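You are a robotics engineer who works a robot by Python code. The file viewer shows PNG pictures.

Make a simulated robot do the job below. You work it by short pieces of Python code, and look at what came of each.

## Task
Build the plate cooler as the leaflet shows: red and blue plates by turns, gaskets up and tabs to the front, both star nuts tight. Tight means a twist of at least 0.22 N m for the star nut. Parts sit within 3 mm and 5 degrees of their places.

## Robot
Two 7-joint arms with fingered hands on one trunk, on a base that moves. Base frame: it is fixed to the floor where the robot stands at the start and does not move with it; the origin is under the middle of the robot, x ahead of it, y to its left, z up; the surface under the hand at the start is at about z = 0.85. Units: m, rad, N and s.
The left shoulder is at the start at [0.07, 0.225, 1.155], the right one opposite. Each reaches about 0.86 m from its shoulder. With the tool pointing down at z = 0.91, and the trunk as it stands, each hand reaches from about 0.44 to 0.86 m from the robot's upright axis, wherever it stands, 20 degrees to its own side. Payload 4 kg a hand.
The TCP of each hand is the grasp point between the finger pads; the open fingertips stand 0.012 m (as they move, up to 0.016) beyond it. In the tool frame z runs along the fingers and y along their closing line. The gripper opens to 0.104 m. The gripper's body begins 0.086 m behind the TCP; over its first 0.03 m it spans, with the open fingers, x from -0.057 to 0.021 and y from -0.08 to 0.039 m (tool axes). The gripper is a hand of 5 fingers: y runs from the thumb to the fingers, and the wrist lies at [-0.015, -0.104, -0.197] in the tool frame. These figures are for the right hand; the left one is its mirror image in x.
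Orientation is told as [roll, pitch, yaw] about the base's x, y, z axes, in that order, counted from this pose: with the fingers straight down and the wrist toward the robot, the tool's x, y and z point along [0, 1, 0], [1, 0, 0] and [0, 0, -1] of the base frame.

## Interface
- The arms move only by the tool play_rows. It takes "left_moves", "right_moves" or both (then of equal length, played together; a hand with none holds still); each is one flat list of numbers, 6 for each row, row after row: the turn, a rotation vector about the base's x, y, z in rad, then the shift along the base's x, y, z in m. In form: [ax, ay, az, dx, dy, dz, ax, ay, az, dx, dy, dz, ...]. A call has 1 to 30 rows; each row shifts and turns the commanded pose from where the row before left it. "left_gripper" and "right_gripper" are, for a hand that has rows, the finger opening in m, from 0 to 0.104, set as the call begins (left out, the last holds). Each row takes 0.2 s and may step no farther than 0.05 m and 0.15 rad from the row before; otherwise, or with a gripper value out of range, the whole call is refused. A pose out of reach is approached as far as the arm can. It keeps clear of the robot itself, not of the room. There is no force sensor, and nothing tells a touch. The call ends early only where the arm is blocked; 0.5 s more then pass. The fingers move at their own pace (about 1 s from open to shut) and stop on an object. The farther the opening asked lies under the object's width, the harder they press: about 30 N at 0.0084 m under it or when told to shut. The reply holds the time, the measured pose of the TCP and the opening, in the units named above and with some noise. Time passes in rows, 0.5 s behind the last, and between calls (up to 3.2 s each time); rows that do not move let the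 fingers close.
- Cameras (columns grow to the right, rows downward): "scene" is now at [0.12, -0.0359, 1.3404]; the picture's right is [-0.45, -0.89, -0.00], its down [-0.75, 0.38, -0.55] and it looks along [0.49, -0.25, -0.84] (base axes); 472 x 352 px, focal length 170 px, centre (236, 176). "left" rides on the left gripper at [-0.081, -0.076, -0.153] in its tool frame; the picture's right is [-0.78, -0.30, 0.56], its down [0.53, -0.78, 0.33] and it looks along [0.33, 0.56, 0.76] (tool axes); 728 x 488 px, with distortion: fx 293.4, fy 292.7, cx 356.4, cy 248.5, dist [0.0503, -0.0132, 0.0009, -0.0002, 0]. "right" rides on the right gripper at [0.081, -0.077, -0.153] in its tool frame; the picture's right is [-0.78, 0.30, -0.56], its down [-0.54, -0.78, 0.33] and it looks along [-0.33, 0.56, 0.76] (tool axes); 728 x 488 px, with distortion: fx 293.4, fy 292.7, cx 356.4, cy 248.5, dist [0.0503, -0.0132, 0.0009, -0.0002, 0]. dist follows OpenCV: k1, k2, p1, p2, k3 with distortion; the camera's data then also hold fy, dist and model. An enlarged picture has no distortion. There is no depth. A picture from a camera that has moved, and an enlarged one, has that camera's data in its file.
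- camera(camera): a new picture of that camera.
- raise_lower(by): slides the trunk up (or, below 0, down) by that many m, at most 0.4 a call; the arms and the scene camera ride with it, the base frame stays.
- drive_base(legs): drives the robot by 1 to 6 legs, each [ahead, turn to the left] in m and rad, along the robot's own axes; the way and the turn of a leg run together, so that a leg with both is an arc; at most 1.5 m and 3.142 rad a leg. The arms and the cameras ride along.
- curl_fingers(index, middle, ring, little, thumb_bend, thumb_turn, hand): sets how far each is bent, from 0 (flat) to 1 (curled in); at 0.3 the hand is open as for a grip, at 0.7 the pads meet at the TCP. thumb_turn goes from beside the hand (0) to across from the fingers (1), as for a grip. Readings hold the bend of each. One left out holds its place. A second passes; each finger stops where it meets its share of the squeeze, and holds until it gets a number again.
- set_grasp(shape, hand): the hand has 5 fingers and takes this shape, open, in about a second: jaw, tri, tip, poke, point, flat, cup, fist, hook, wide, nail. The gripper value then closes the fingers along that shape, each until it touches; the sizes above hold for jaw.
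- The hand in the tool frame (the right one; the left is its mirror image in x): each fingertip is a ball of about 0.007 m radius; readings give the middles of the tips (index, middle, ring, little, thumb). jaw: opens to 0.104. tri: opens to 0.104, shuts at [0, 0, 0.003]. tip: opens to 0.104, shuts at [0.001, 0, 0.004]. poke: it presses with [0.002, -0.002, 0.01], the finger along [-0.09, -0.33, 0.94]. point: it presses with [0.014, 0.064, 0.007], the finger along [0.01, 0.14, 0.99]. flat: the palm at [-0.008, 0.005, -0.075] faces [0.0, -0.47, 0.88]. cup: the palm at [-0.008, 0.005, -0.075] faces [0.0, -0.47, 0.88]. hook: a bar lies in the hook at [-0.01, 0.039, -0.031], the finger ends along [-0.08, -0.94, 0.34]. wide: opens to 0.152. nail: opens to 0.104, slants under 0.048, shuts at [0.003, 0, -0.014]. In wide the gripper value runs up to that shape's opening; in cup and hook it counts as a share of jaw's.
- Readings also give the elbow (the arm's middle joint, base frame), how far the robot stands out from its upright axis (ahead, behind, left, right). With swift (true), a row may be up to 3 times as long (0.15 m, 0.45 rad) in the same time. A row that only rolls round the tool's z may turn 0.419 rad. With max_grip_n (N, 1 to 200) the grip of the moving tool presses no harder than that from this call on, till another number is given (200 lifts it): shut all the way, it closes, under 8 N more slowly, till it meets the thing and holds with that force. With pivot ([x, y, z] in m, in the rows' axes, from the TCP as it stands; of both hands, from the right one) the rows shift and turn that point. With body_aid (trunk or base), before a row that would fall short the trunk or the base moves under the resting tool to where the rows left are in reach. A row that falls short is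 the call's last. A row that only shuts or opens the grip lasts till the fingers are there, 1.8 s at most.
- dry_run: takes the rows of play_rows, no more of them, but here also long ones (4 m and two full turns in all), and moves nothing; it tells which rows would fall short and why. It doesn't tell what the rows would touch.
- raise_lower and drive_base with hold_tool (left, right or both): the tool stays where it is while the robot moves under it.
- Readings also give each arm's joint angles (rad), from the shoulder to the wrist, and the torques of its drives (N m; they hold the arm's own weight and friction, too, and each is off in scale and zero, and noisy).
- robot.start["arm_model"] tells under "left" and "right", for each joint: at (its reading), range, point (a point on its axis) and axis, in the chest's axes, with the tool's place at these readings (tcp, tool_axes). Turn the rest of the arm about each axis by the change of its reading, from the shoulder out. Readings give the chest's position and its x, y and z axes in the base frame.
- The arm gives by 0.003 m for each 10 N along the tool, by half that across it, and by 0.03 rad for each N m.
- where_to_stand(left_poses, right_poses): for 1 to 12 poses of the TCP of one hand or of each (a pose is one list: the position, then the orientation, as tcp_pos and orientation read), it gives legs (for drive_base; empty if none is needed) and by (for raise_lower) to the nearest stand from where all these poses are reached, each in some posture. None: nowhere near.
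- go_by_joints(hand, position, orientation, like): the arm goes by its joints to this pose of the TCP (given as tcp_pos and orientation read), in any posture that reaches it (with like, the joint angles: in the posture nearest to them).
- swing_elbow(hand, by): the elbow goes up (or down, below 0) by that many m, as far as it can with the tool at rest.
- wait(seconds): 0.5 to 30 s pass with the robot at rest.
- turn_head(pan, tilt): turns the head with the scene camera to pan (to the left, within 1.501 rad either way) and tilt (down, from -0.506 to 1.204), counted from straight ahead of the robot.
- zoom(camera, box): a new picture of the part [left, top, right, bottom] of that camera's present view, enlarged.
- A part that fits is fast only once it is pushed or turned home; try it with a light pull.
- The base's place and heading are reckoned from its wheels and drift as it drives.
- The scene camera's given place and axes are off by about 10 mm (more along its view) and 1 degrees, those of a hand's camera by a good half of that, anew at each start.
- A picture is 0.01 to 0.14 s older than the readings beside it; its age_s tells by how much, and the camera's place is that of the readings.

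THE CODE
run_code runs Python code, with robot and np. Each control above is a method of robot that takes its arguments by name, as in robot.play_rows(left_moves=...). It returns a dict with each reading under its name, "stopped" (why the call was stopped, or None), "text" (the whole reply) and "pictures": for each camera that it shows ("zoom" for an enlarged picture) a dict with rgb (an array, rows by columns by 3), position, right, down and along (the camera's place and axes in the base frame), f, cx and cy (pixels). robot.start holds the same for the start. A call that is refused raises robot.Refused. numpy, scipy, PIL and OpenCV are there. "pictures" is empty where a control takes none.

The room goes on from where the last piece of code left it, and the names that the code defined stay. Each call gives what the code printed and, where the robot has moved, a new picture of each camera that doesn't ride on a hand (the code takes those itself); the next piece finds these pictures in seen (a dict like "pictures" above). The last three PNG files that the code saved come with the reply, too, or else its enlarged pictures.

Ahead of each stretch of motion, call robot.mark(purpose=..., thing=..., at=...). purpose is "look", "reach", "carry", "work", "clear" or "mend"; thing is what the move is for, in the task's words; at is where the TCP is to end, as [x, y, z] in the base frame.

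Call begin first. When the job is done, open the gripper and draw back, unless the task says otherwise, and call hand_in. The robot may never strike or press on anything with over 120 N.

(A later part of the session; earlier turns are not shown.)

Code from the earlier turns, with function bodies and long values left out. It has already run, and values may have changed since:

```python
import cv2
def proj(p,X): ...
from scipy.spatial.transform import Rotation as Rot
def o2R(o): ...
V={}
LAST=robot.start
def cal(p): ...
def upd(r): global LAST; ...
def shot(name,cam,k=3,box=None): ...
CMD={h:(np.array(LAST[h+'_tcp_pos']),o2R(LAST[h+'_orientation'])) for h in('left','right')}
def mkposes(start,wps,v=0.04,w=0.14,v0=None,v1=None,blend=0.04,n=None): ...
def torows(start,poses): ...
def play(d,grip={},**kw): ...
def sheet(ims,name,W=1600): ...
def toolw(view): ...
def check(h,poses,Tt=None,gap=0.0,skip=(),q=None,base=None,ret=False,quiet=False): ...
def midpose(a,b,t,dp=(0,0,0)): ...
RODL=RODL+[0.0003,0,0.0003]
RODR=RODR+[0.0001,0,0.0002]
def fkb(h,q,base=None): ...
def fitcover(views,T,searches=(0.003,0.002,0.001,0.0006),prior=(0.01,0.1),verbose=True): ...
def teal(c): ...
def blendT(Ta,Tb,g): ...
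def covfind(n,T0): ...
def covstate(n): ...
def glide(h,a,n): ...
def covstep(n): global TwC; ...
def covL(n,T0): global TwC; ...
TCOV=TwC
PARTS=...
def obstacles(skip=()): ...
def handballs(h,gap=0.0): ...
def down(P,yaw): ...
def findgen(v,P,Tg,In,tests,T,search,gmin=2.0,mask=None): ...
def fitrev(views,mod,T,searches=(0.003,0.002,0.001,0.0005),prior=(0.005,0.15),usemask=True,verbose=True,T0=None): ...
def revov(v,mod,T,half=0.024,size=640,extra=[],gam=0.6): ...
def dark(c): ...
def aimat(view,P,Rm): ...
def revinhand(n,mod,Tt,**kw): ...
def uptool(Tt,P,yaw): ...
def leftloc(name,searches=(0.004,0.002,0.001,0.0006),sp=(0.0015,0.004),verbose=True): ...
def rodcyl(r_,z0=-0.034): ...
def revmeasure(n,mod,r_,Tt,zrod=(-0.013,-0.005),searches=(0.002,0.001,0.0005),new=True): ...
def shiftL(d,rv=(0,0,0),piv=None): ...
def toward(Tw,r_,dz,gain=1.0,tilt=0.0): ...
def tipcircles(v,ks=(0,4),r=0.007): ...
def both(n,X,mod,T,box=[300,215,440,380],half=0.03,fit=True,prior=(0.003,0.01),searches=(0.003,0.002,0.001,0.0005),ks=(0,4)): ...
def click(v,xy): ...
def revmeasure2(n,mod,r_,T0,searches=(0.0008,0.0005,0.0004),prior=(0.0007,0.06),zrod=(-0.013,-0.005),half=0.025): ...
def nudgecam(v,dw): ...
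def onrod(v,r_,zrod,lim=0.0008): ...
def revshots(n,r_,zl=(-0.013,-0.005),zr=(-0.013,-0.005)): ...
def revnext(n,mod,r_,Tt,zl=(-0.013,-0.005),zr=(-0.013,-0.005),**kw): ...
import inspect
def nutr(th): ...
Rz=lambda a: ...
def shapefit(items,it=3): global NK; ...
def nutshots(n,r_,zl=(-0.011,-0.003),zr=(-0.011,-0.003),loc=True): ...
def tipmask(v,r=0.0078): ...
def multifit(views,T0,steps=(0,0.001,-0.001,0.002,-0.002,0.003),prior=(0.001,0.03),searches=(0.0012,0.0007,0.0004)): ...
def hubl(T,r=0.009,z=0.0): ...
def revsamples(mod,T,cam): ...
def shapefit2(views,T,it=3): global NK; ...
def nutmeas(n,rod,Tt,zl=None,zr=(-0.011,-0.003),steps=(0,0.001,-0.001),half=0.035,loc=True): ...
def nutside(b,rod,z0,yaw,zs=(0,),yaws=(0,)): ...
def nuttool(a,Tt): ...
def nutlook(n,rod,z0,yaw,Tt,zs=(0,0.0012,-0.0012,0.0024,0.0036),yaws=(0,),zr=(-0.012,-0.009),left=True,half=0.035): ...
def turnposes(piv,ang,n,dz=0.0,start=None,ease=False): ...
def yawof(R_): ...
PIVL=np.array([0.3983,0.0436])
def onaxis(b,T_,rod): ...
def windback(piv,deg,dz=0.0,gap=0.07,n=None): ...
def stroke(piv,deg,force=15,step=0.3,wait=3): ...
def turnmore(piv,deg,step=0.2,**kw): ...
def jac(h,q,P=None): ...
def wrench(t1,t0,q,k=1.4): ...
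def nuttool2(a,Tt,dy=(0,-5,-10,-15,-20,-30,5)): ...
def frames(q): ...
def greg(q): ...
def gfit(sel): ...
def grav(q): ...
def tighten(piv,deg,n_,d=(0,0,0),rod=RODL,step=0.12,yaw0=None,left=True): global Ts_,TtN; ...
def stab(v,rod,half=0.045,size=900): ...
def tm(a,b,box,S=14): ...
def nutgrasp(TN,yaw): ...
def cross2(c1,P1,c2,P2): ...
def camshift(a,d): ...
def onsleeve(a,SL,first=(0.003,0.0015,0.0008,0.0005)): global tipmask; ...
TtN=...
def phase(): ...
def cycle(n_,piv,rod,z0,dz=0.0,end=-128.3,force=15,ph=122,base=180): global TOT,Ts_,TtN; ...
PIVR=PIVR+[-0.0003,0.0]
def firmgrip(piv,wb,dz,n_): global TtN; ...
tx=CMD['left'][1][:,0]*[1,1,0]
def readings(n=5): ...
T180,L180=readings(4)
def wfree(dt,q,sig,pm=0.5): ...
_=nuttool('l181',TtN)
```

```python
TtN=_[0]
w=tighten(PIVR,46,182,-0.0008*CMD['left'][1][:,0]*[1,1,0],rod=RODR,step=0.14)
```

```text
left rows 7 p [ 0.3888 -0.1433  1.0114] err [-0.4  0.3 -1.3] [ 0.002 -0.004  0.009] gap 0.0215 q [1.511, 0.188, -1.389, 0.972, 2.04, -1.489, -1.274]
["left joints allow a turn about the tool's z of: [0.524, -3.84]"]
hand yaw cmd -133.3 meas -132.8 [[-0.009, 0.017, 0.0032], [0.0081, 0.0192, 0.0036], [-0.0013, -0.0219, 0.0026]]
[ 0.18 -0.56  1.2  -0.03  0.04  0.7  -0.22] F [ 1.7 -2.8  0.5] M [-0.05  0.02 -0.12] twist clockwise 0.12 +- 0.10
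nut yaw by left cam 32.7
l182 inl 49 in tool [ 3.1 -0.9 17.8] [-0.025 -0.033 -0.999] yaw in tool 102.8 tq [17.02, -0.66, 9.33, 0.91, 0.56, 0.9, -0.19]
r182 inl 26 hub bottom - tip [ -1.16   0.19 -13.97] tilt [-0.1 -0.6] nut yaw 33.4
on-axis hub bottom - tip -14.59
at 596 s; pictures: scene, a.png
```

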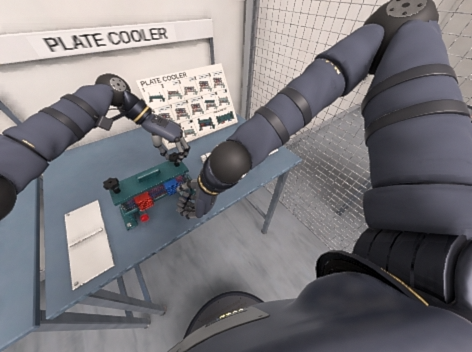

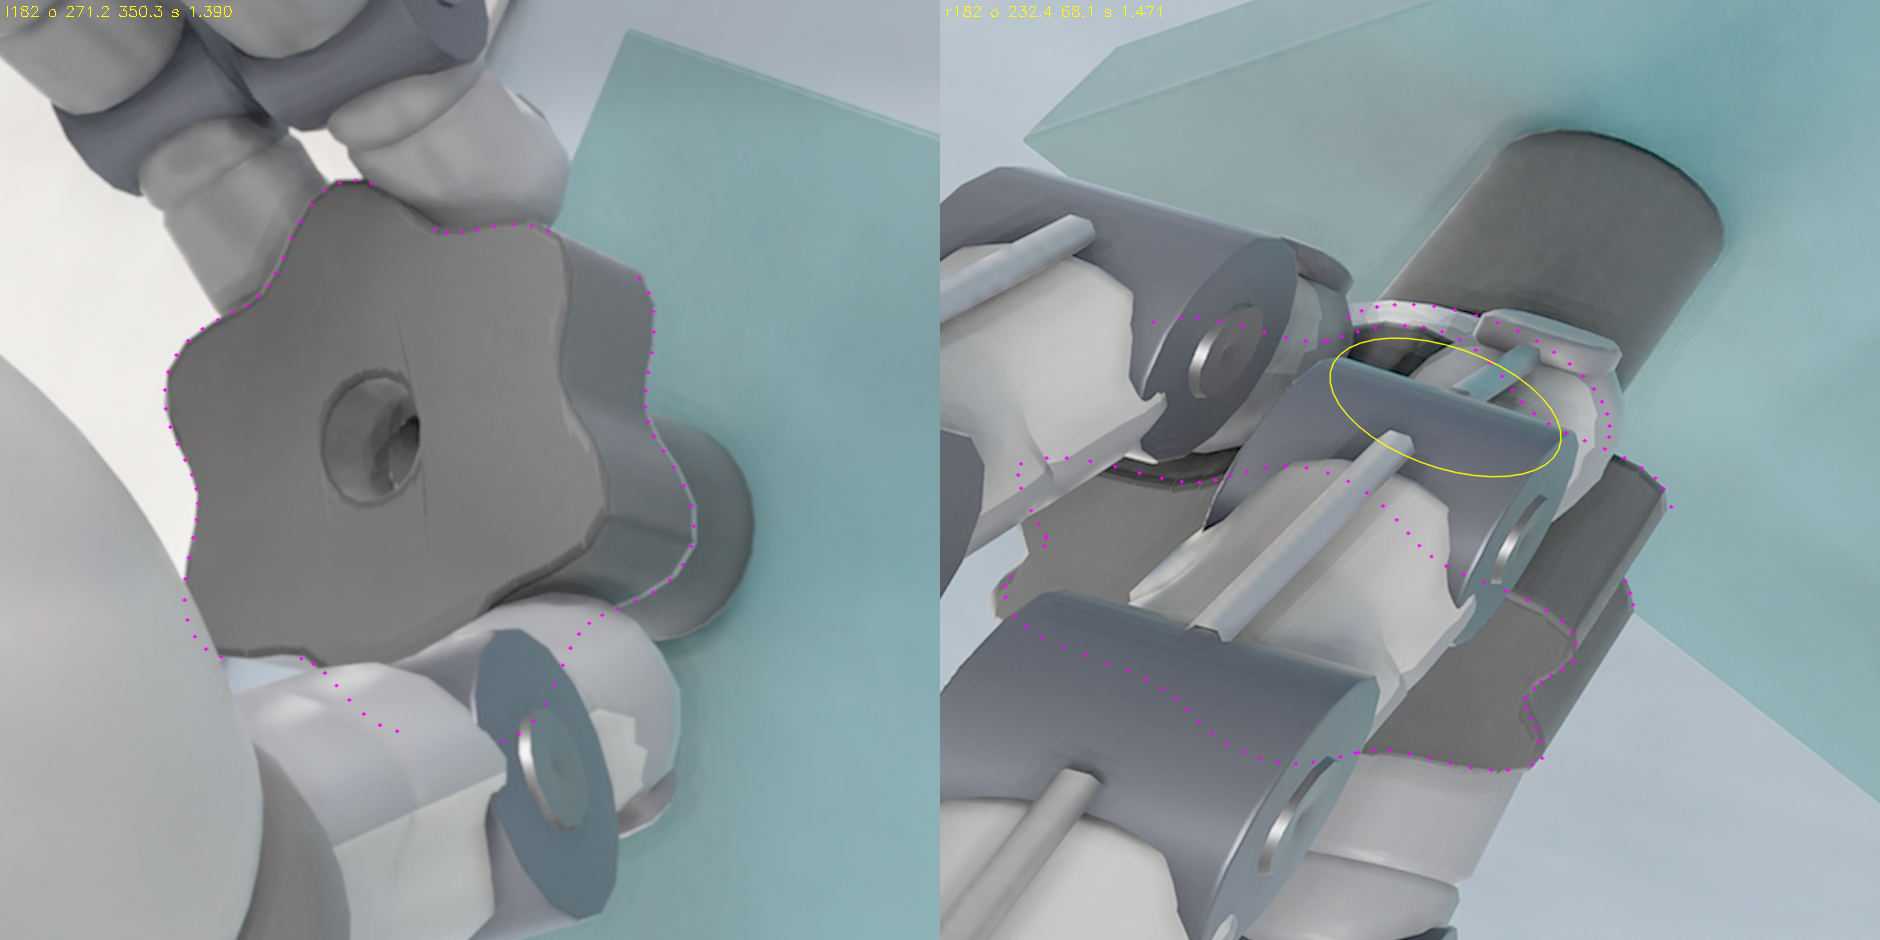

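```python
def widecmp(names,c,half,size=900):
    out=[]
    for v in names:
        p=cal(V[v]);uv=proj(p,c)[0];hw=half*p['f']/((c-p['position'])@p['along']);s=size/(2*hw);M=np.array([[s,0,size/2-s*uv[0]],[0,s,size/2-s*uv[1]]])
        out.append(cv2.warpAffine(p['rgb'],M,(size,size),flags=cv2.INTER_CUBIC)[::-1,::-1].copy())
    return out
A_=widecmp(['r135w','r182w'],np.array([0.37,-0.15,0.945]),0.06)
sheet([(255*(a/255.)**0.7).astype(np.uint8) for a in A_],'a.png',1900)
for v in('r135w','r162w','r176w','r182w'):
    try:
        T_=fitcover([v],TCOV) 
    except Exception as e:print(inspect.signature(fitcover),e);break
```

```text
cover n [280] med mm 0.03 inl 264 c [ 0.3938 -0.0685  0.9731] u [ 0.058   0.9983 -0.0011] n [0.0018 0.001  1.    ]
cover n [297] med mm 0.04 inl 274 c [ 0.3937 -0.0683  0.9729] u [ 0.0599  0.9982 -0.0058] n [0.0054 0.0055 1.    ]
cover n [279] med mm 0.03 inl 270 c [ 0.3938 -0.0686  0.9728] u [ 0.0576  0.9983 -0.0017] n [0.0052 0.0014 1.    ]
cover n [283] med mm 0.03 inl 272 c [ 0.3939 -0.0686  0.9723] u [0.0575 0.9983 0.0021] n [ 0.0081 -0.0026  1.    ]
at 596 s; pictures: a.png
```

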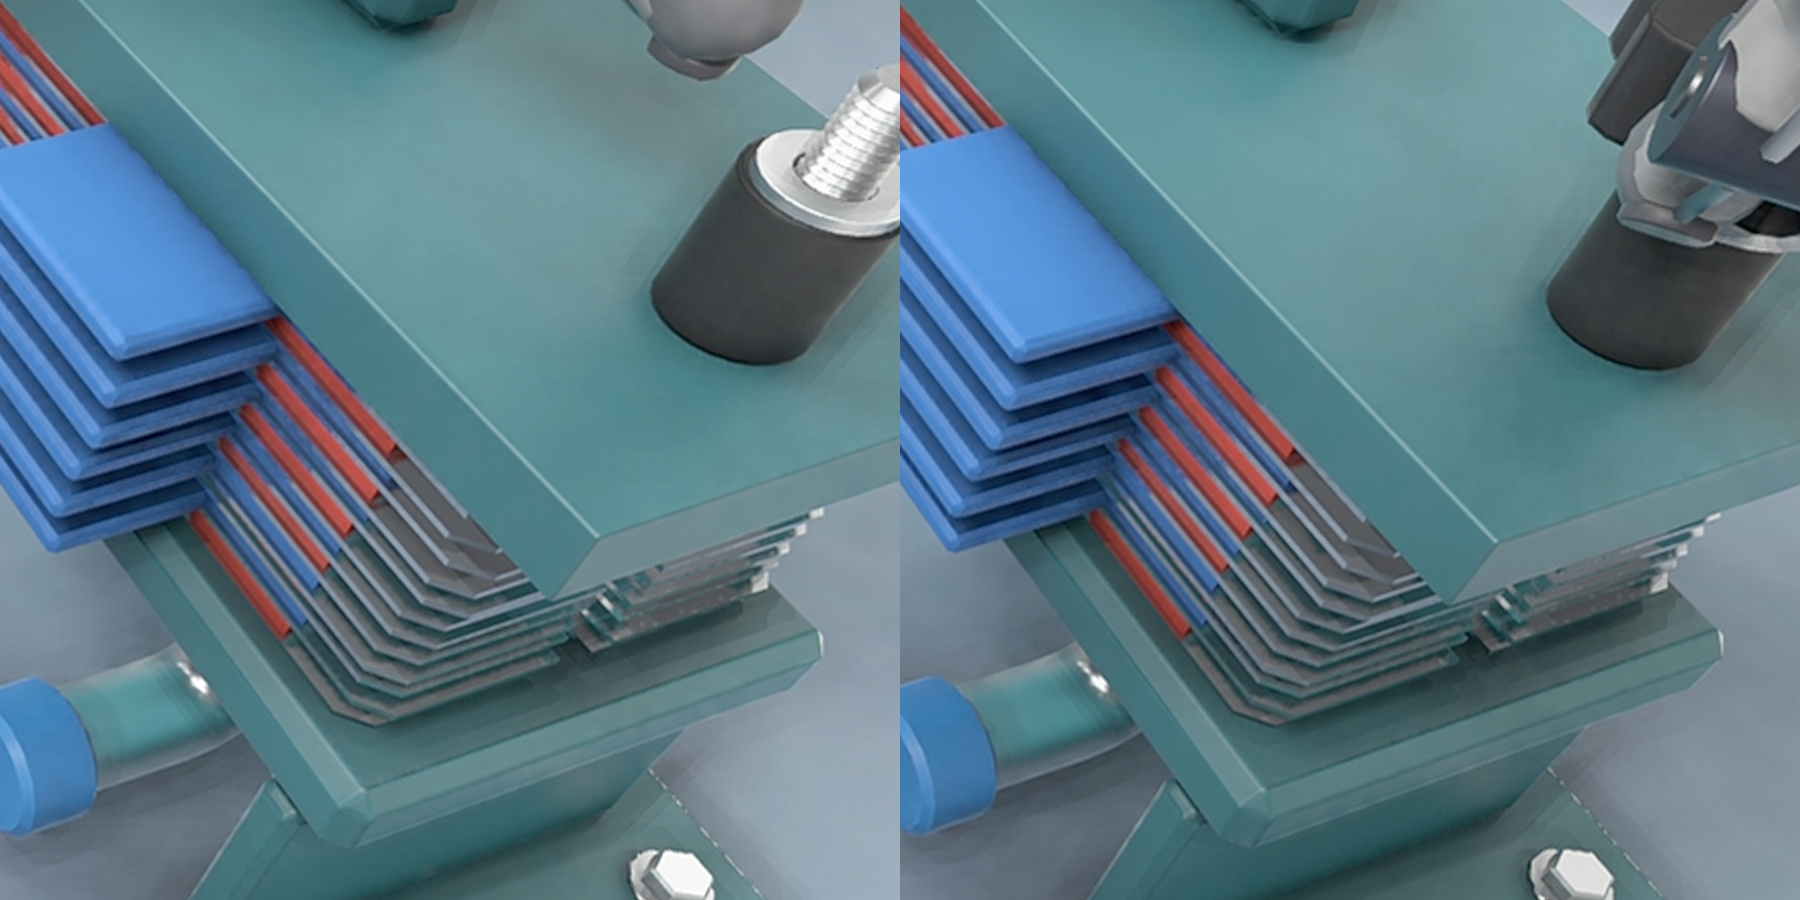

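```python
T182,L182=readings(2)
shot('l183','left',6,[270,200,500,400]);TtN,_=nuttool('l183',TtN)
r=play({'left':[CMD['left']]*2},{'left':0.068});T183,L183=readings(2)
wfree(T182.mean(0)-T183.mean(0),LAST['left_joint angles'],np.array([.25,.3,.2,.25,.05,.05,.02]),0.2)
print('hand turn on release',np.round(Rot.from_matrix(fkb('left',np.mean([x['left_joint angles'] for x in L183],0))[1]@fkb('left',np.mean([x['left_joint angles'] for x in L182],0))[1].T).as_rotvec(),4))
shot('l184','left',6,[270,200,500,400]);TtN,Tl=nuttool('l184',TtN)
sheet([revov('l184','nut',Tl,half=0.035,size=700,gam=0.45)],'a.png')
```

```text
[[ 0.18 -0.56  1.2  -0.03  0.04  0.7  -0.22]
 [ 0.71 -0.65  0.91 -0.44 -0.01  0.54 -0.17]
 [ 0.48 -0.55  1.   -0.1  -0.09  0.49 -0.16]]
sd [0.268 0.055 0.149 0.22  0.066 0.109 0.032] rot err [ 0.0022 -0.0036  0.0072] [0.     0.     0.0009]
l183 inl 50 in tool [ 3.2 -0.8 18. ] [-0.037 -0.039 -0.999] yaw in tool 101.6 tq [17.33, -0.65, 9.12, 0.84, 0.43, 0.69, -0.13]
left rows 2 p [ 0.3903 -0.1444  1.0126] err [ 1.1 -0.8 -0.1] [0.001 0.001 0.004] gap 0.066 q [1.513, 0.182, -1.389, 0.963, 2.042, -1.494, -1.279]
["left joints allow a turn about the tool's z of: [0.524, -3.84]"]
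[[-0.81  0.23 -0.    0.13  0.01 -0.03  0.06]
 [-0.79  0.55 -0.22 -0.41  0.03 -0.04  0.01]
 [-0.82  0.38 -0.11 -0.1  -0.   -0.01  0.02]]
sd [0.015 0.16  0.11  0.271 0.015 0.015 0.026] rot err [0.0006 0.0006 0.0042] [0.     0.     0.0009]
F [ 1.9 -2.9  1.8] M [ 0.16 -0.07 -0.18] sd [0.77 0.65 0.39 0.14 0.15 0.09] res [-0.14 -0.23  0.26 -0.07 -0.02 -0.01  0.  ]
hand turn on release [-0.0001  0.0009 -0.003 ]
l184 inl 73 in tool [ 1.3 -2.6 17.9] [-0.006 -0.004 -1.   ] yaw in tool 99.9 tq [16.04, 0.28, 7.98, 0.84, 0.52, 0.19, 0.05]
at 600 s; pictures: scene, a.png
```

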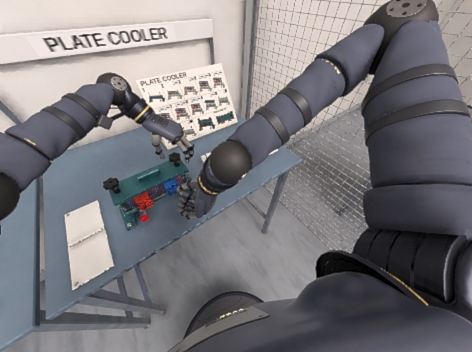

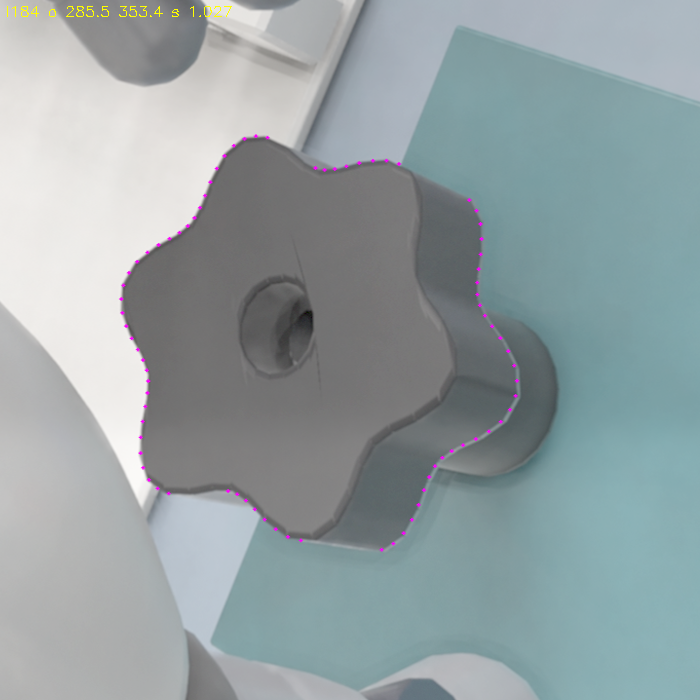

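```python
play({'left':turnposes(PIVR,np.radians(128),8,0.0,ease=True)})
r=play({'left':[CMD['left']]*4},{'left':0.0},max_grip_n=200);print([r['left_fingertips'][k] for k in(0,1,4)]);wrench(r['left_joint torques'],grav(r['left_joint angles']),r['left_joint angles'],1.0)
shot('l185','left',6,[270,200,500,400]);TtN=nuttool2('l185',(Rz(np.radians(8))@TtN[0],TtN[1]),(0,-5,5));TtN,_=nuttool('l185',TtN)
w=tighten(PIVR,45,186,rod=RODR,step=0.14)
```

```text
left rows 8 p [ 0.3941 -0.1454  1.0131] err [0.2 0.5 0.4] [-0.001  0.    -0.   ] gap 0.0661 q [1.709, 0.218, -1.702, 1.618, 1.056, -1.473, 1.625]
["left joints allow a turn about the tool's z of: [2.793, -1.571]"]
left rows 4 p [ 0.3931 -0.148   1.0127] err [-0.8 -2.1  0. ] [-0.001  0.001 -0.005] gap 0.0207 q [1.709, 0.216, -1.702, 1.618, 1.056, -1.47, 1.621]
["left joints allow a turn about the tool's z of: [2.793, -1.571]"]
[[-0.0089, 0.0153, 0.0029], [0.0113, 0.0183, 0.0039], [-0.0002, -0.023, 0.002]]
F [ 1.6  2.  -0.4] M [-0.01  0.03  0.07] twist clockwise -0.07 +- 0.10
l185 inl 42 in tool [ 3.6 -2.7 17.2] [-0.01 -0.   -1.  ] yaw in tool 106.2 tq [14.63, 1.95, 8.29, -1.71, -0.84, -0.51, 0.02]
left rows 7 p [ 0.3927 -0.1459  1.0124] err [ 0.9  0.6 -0.3] [-0.001  0.003  0.02 ] gap 0.0198 q [1.672, 0.408, -1.656, 1.662, 1.22, -1.023, 0.791]
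["left joints allow a turn about the tool's z of: [1.92, -2.443]"]
hand yaw cmd -50.3 meas -49.2 [[-0.0092, 0.0164, 0.004], [0.0121, 0.0152, 0.0034], [-0.0105, -0.0214, 0.0021]]
[ 0.78 -1.47  1.77  0.6  -0.25  0.51 -0.28] F [-0.3 -1.6  2.3] M [ 0.1  -0.11 -0.35] twist clockwise 0.35 +- 0.10
nut yaw by left cam 20.5
l186 inl 52 in tool [ 0.8 -2.9 17.9] [-0.003  0.006 -1.   ] yaw in tool 78.8 tq [15.23, -1.44, 11.44, -0.03, -0.64, 0.94, -0.25]
r186 inl 73 hub bottom - tip [ -2.88  -1.23 -12.58] tilt [0.2 0.6] nut yaw 19.6
on-axis hub bottom - tip -14.54
at 607 s; pictures: scene, a.png
```

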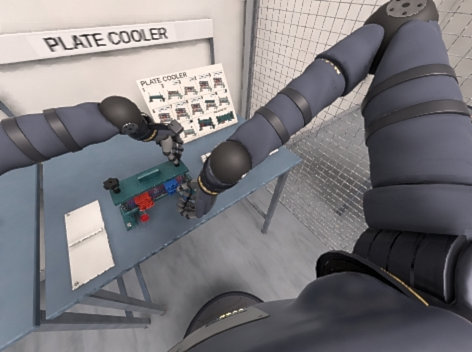

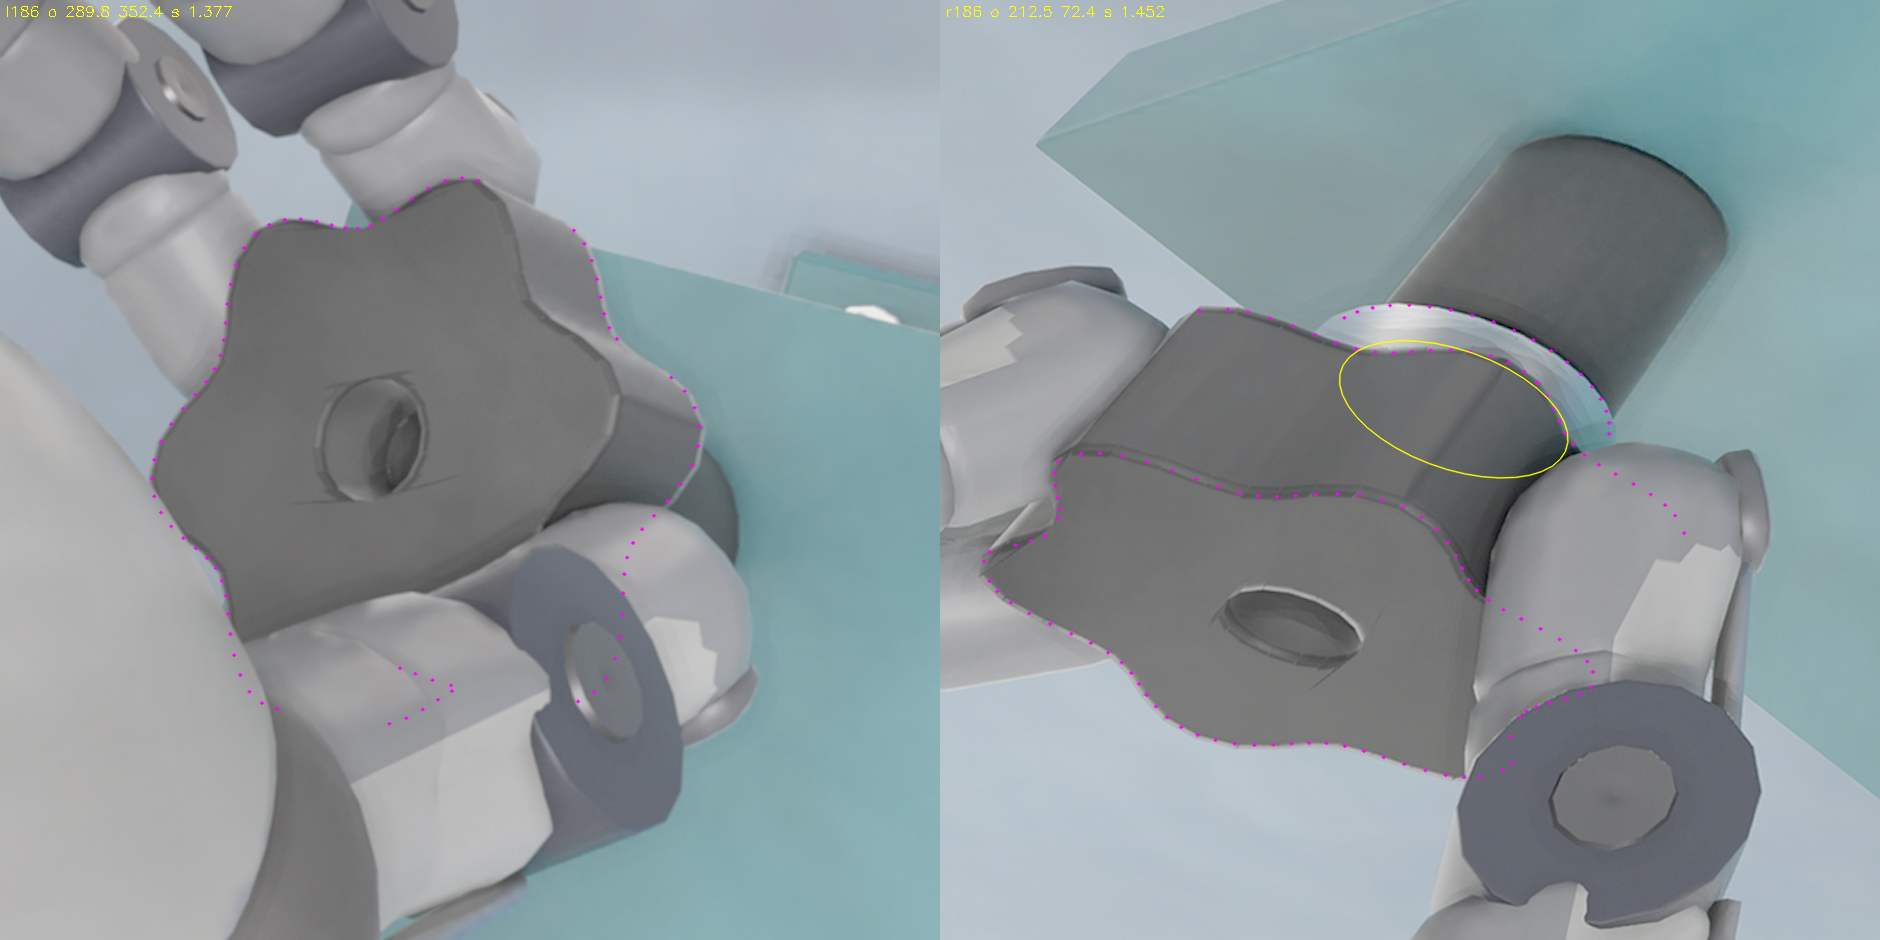

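```python
Ta_,La_=readings(3)
shot('l187','left',6,[270,200,500,400]);TtN,Tl=nuttool('l187',TtN);print('nut yaw',np.degrees(np.arctan2(Tl[0][1,0],Tl[0][0,0]))%60)
robot.mark(purpose='clear',thing='star nut 2',at=[float(x) for x in CMD['left'][0]])
r=play({'left':[CMD['left']]*2},{'left':0.068});Tb_,Lb_=readings(2)
wfree(Ta_.mean(0)-Tb_.mean(0),LAST['left_joint angles'],np.array([.25,.3,.2,.25,.05,.05,.02]),0.2)
print('hand turn on release',np.round(Rot.from_matrix(fkb('left',np.mean([x['left_joint angles'] for x in Lb_],0))[1]@fkb('left',np.mean([x['left_joint angles'] for x in La_],0))[1].T).as_rotvec(),4))
TtN,Ts_=nutlook(188,RODR,-0.0145,np.radians(20),TtN,zs=(0,),yaws=(0,0.1,-0.1));onaxis('r188',Ts_,RODR)
```

```text
[[ 0.78 -1.47  1.77  0.6  -0.25  0.51 -0.28]
 [ 1.05 -1.51  1.77  0.72 -0.09  0.69 -0.32]
 [ 1.29 -1.35  2.1   0.66 -0.08  0.77 -0.32]
 [ 1.21 -1.5   1.59  0.73 -0.07  0.73 -0.27]]
sd [0.224 0.074 0.212 0.06  0.087 0.111 0.026] rot err [0.0001 0.0015 0.0222] [0.0008 0.001  0.0013]
l187 inl 51 in tool [ 1.2 -2.9 17.9] [-0.005  0.004 -1.   ] yaw in tool 79.0 tq [15.66, -1.47, 11.25, 0.1, -0.46, 1.15, -0.24]
nut yaw 20.422639499035142
left rows 2 p [ 0.3925 -0.1469  1.0132] err [ 0.7 -0.4  0.5] [0.002 0.001 0.004] gap 0.0667 q [1.67, 0.41, -1.653, 1.66, 1.229, -1.018, 0.768]
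["left joints allow a turn about the tool's z of: [1.92, -2.443]"]
[[-0.34 -0.52 -0.5  -0.02  0.04 -0.    0.01]
 [ 0.15  0.09  0.06  0.17  0.05  0.01 -0.02]
 [-0.09  0.05 -0.34 -0.05  0.02 -0.03  0.04]]
sd [0.245 0.341 0.29  0.119 0.015 0.021 0.03 ] rot err [0.0017 0.0012 0.0039] [0. 0. 0.]
F [-0.6 -1.8  3.2] M [ 0.11 -0.09 -0.41] sd [0.62 0.73 0.43 0.15 0.13 0.07] res [-0.45 -0.09  0.39  0.   -0.02 -0.03 -0.  ]
hand turn on release [ 0.0018  0.0003 -0.0185]
l188 inl 73 in tool [ 2.2 -3.1 18.2] [-0.005 -0.004 -1.   ] yaw in tool 77.1 tq [14.36, 0.08, 9.33, -0.67, -0.36, 0.4, 0.07]
r188 inl 96 hub bottom - tip [ -3.09  -1.31 -12.48] tilt [0.3 0.9] nut yaw 20.0
on-axis hub bottom - tip -14.57
at 611 s; pictures: scene, a.png
```

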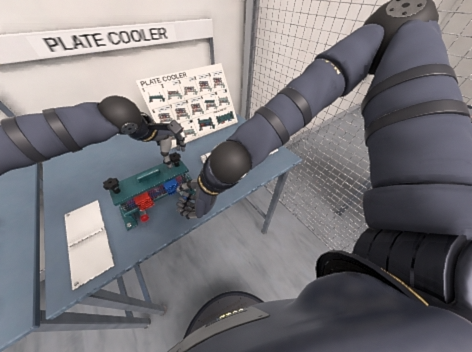

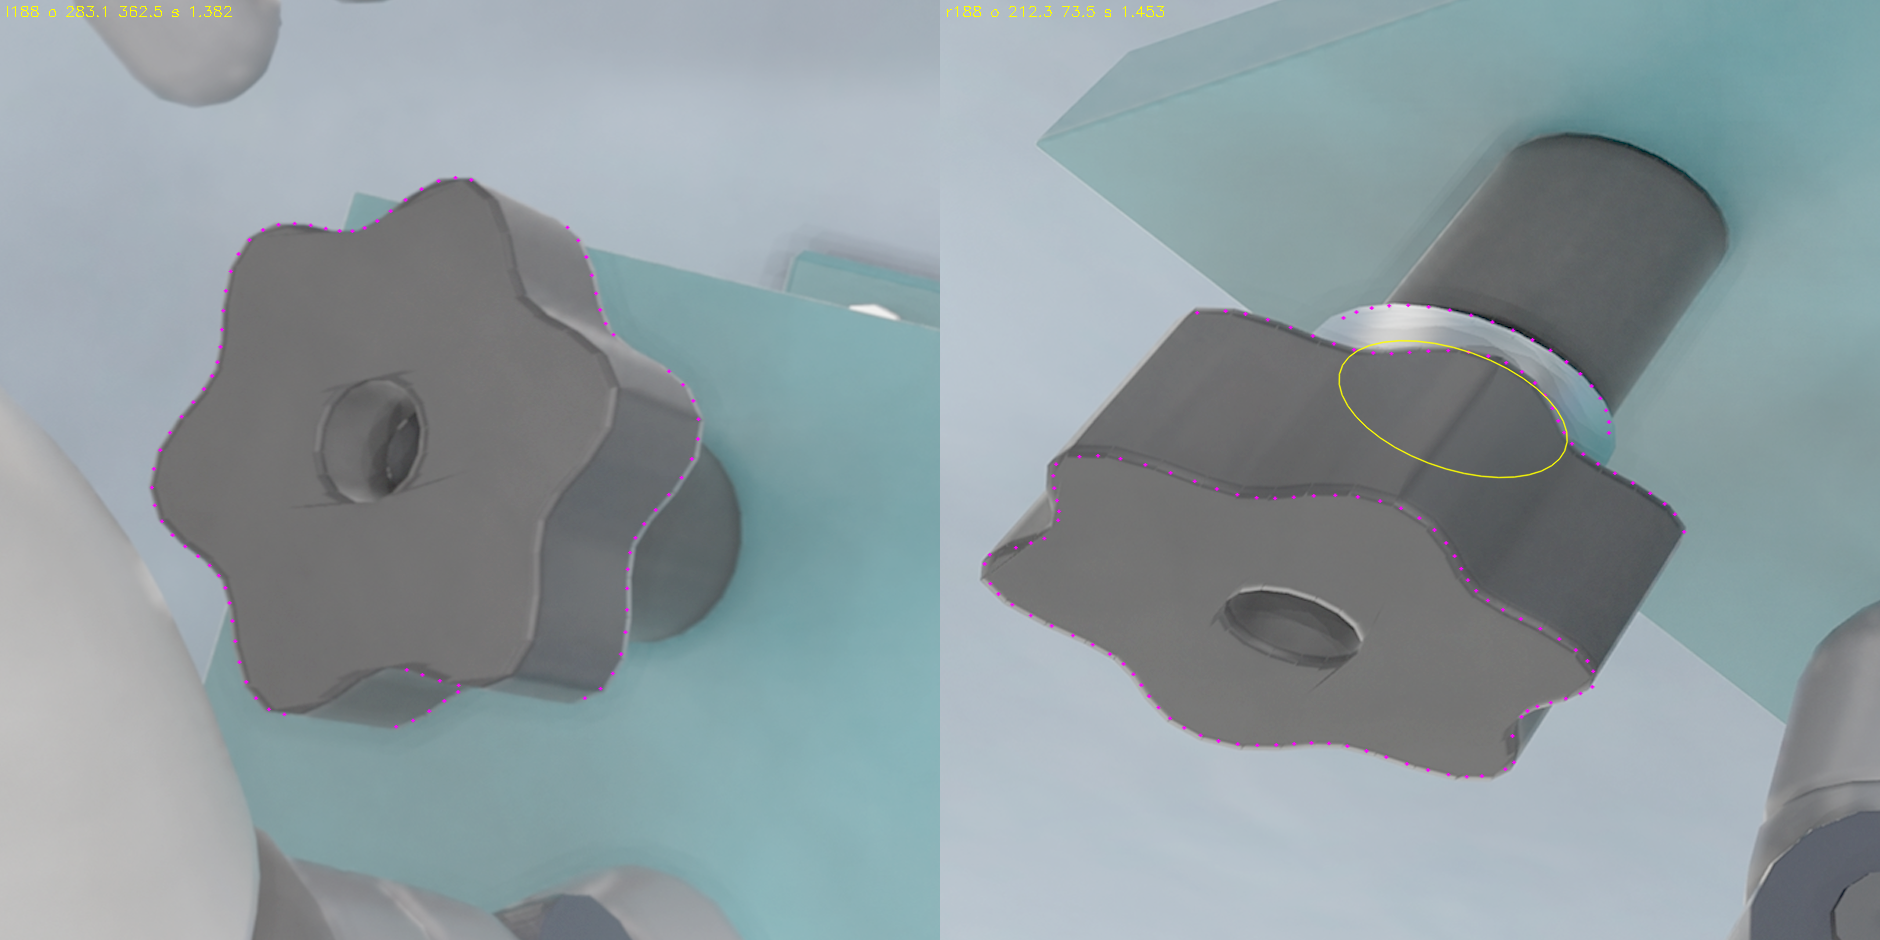

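```python
PARTS['nutR']=([RODR[0],RODR[1],1.005],[0.0185,0.0185,0.0105])
c=CMD['left'];Re=Rz(np.radians(67.3-yawof(c[1])))@c[1];pe=np.r_[PIVL,1.0135]-(Re@np.array([0.0011,-0.0019,0]))*[1,1,0]
wps=[(c[0]+[0,0,0.034],midpose(c,(pe,Re),0.06)[1]),(pe+[0,0,0.034],midpose(c,(pe,Re),0.94)[1]),(pe,Re)]
ps=mkposes(c,wps,v=0.035,v0=0.012,v1=0.005,blend=0.012);check('left',ps,gap=0.068)
dr=robot.dry_run(left_moves=torows(CMD['left'],ps).ravel().tolist())['text'];print(dr[:30])
if 'every row is in reach' in dr:
    robot.mark(purpose='reach',thing='star nut 1',at=[float(x) for x in pe])
    play({'left':ps})
    TtN=(Rot.from_euler('z',107,degrees=True).as_matrix()@np.diag([1,-1,-1.]),np.array([0.0012,-0.0026,0.018]))
    shot('l189','left',6,[270,200,500,400]);TtN=nuttool2('l189',TtN,(0,-8,8))
    TtN,Ts_=nutlook(189,RODL,-0.0139,np.radians(49),TtN,zs=(0,),yaws=(0,0.1,-0.1));onaxis('r189',Ts_,RODL)
```

```text
rows 18 near: [('hand', 'nutR', 11, 0), ('hand', 'nutL', 11, 16), ('hand', 'handle', 20, 17), ('hand', 'sl1', 25, 17), ('hand', 'rodL', 27, 17), ('hand', 'cov', 29, 17), ('hand', 'rodR', 31, 0), ('hand', 'sl2', 35, 0), ('hand', 'stack', 40, 17)]
  ik err max 0.0000 margin 0.22 q end [ 1.99  0.35 -2.08  1.66  1.62 -1.76  2.61]
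every row is in reach
left fin
left rows 18 p [0.3986 0.0423 1.0145] err [-1.4 -2.6  1. ] [ 0.001 -0.001 -0.001] gap 0.0667 q [1.965, 0.356, -2.051, 1.66, 1.599, -1.782, 2.611]
["left joints allow a turn about the tool's z of: [5.236, -0.873]"]
l189 inl 73 in tool [ 1.3  0.5 17.4] [-0.002  0.    -1.   ] yaw in tool 107.4 tq [13.92, 0.01, 7.07, -2.54, -0.37, -0.39, 0.01]
r189 inl 52 hub bottom - tip [ -0.17   0.62 -13.69] tilt [-0.1 -0.6] nut yaw 49.6
on-axis hub bottom - tip -13.54
at 615 s; pictures: scene, a.png
```

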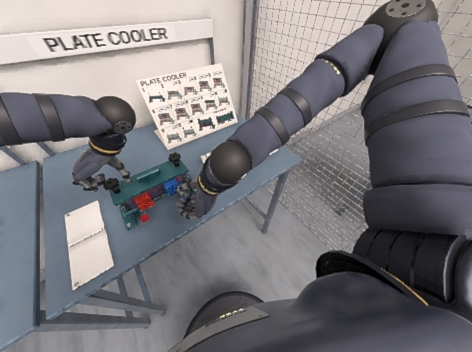

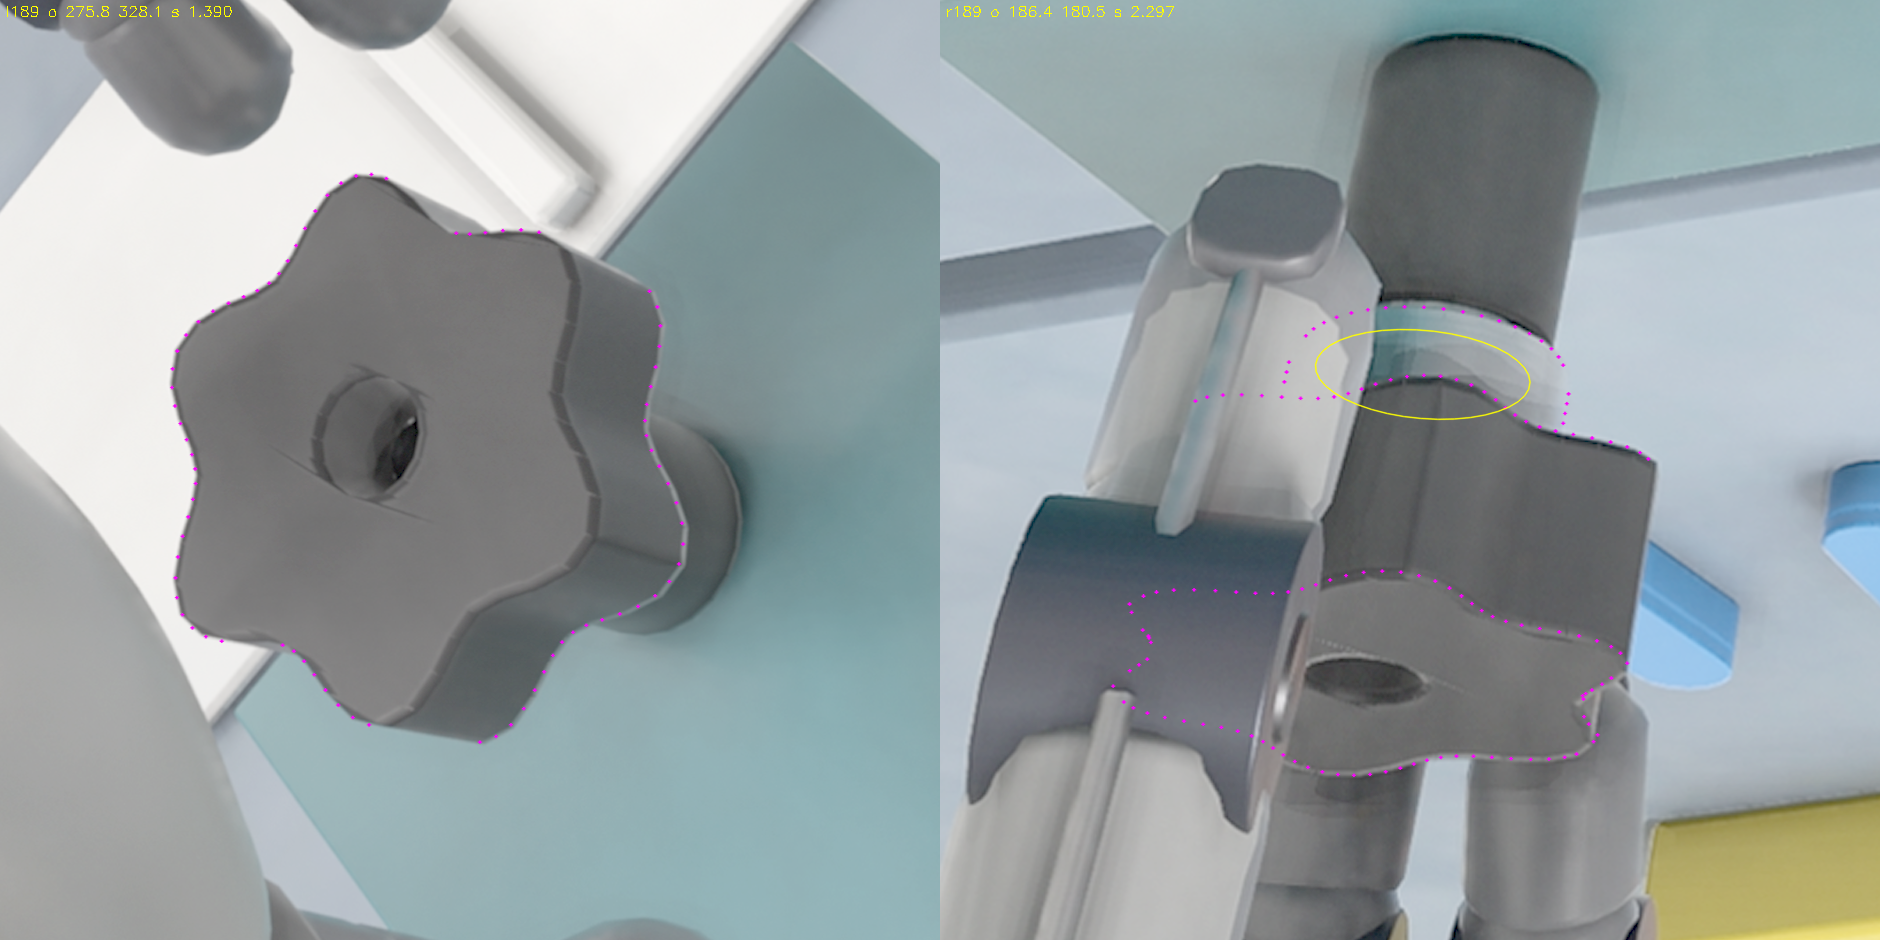

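```python
robot.mark(purpose='work',thing='star nut 1',at=[0.397,0.043,1.013])
c=CMD['left'];a_=(c[0]+[0.0003,0.0008,0],c[1]);n=int(np.ceil(np.radians(170)/0.2))+1
r=play({'left':[a_]*4+turnposes(PIVL,-np.radians(170),n,-0.0005,start=a_,ease=True)},{'left':0.0},max_grip_n=200)
print([r['left_fingertips'][k] for k in(0,1,4)],yawof(CMD['left'][1]));wrench(r['left_joint torques'],grav(r['left_joint angles']),r['left_joint angles'],1.0)
TtN=(TtN[0],np.array([0.0025,-0.002,0.0178]));shot('l190','left',6,[270,200,500,400]);TtN=nuttool2('l190',TtN);Rw=toolw('l190')[1]@TtN[0];y=np.arctan2(Rw[1,0],Rw[0,0])%(np.pi/3);print('nut yaw',np.degrees(y))
TtN,Ts_=nutlook(190,RODL,-0.0143,y,TtN,zs=(0,),yaws=(0,));onaxis('r190',Ts_,RODL)
```

```text
left rows 20 p [0.396  0.0433 1.0116] err [-0.7  2.2 -1.4] [-0.001 -0.008 -0.002] gap 0.0204 q [1.785, 0.855, -1.834, 1.623, 2.222, -1.037, -0.956]
["left joints allow a turn about the tool's z of: [2.269, -3.84]"]
[[-0.0089, 0.0155, 0.0036], [0.0111, 0.018, 0.0035], [-0.0015, -0.0216, 0.0028]] -102.7000000000004
F [ 4.7 -3.7  1.5] M [ 0.07  0.08 -0.3 ] twist clockwise 0.30 +- 0.10
nut yaw 4.840375796357623
l190 inl 49 in tool [ 4.  -1.7 18. ] [-0.019 -0.006 -1.   ] yaw in tool 100.6 tq [13.76, -3.05, 11.56, -2.29, 0.18, 1.45, -0.31]
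r190 inl 36 hub bottom - tip [ -0.52  -0.09 -14.03] tilt [ 0.  -0.2] nut yaw 4.5
on-axis hub bottom - tip -14.19
at 621 s; pictures: scene, a.png
```

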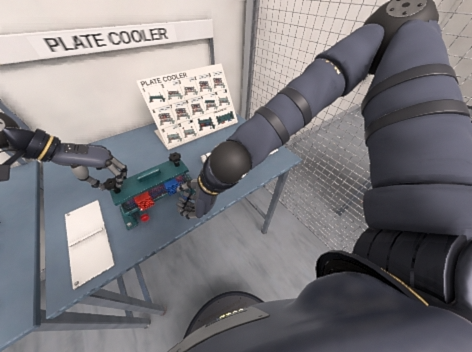

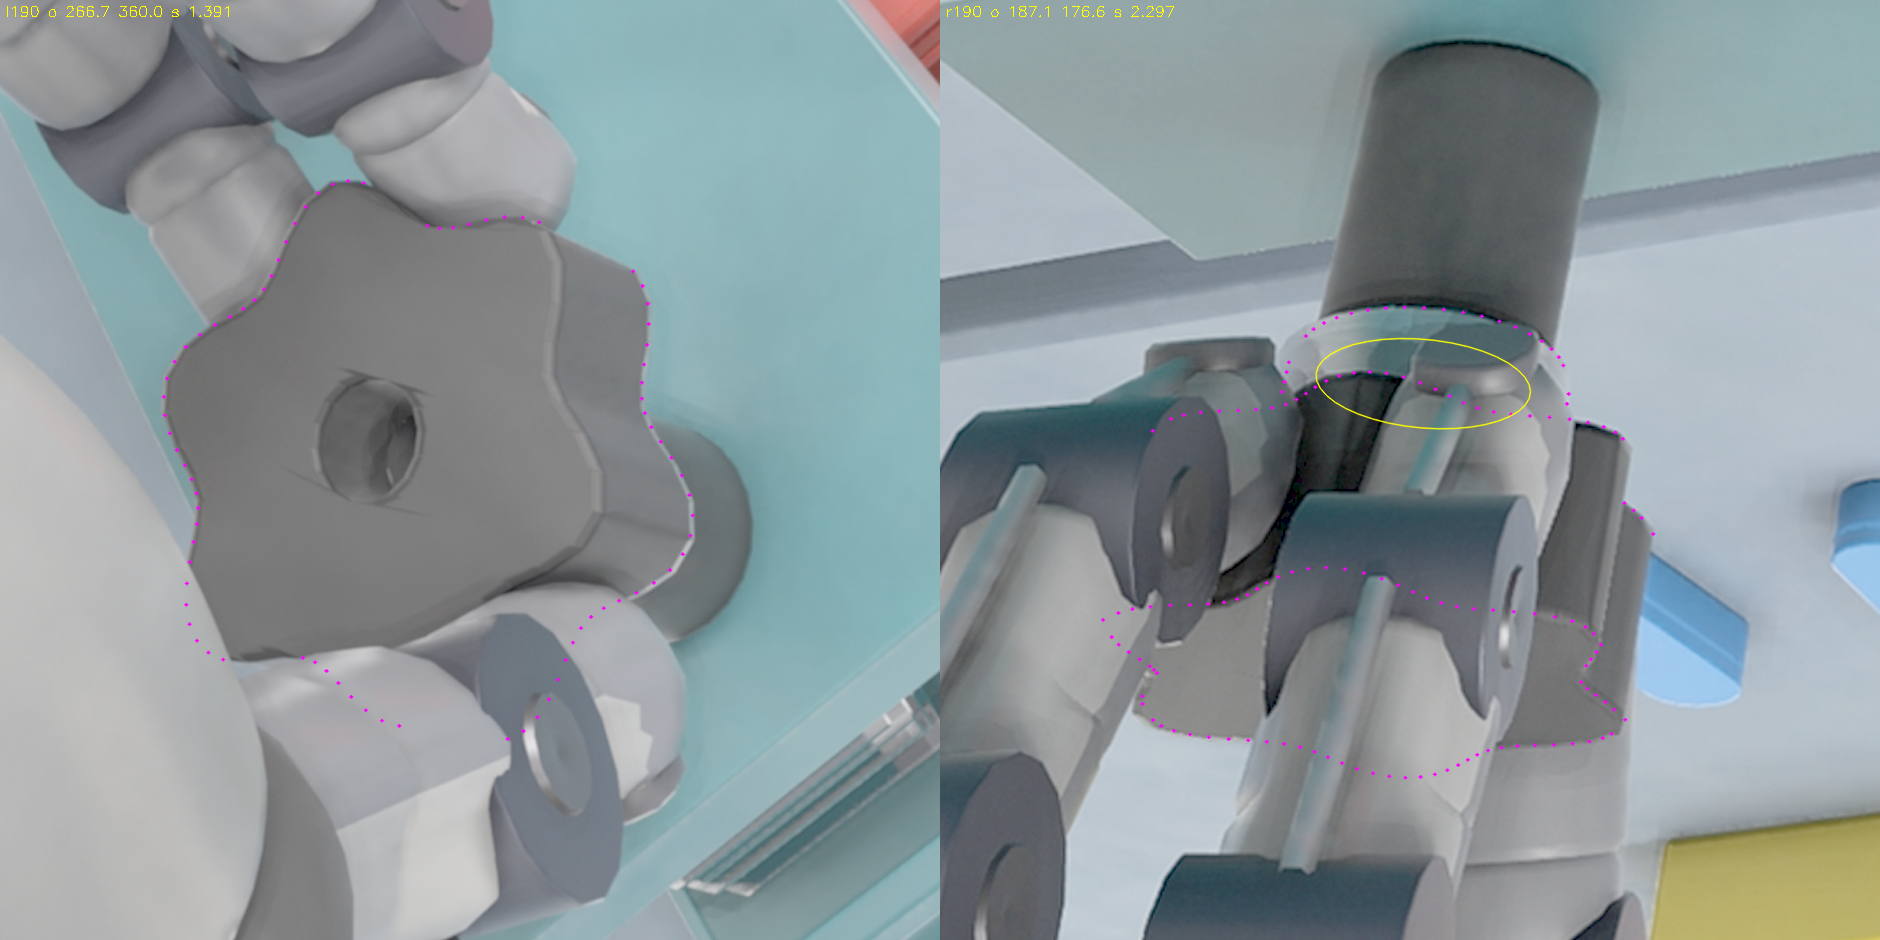

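```python
w=tighten(PIVL,38,191,rod=RODL,step=0.12)
```

```text
left rows 7 p [0.3969 0.0443 1.0133] err [1.4 1.6 0.3] [-0.004 -0.001  0.02 ] gap 0.0208 q [1.681, 0.665, -1.719, 1.323, 2.321, -1.497, -1.567]
["left joints allow a turn about the tool's z of: [1.571, -4.538]"]
hand yaw cmd -140.7 meas -139.6 [[-0.0089, 0.0168, 0.0038], [0.0111, 0.018, 0.0035], [-0.0046, -0.021, 0.0026]]
[ 1.16 -2.69  1.87  0.36  0.08  0.78 -0.5 ] F [ 2.4 -5.   1. ] M [ 0.19 -0.08 -0.5 ] twist clockwise 0.50 +- 0.09
nut yaw by left cam 37.4
l191 inl 48 in tool [ 2.7 -1.3 17.9] [-0.015 -0.026 -1.   ] yaw in tool 91.6 tq [15.64, -3.3, 10.91, -0.28, 0.62, 0.83, -0.47]
r191 inl 47 hub bottom - tip [ -0.15  -0.99 -14.07] tilt [-0.7  1.2] nut yaw 36.9
on-axis hub bottom - tip -14.41
at 623 s; pictures: scene, a.png
```

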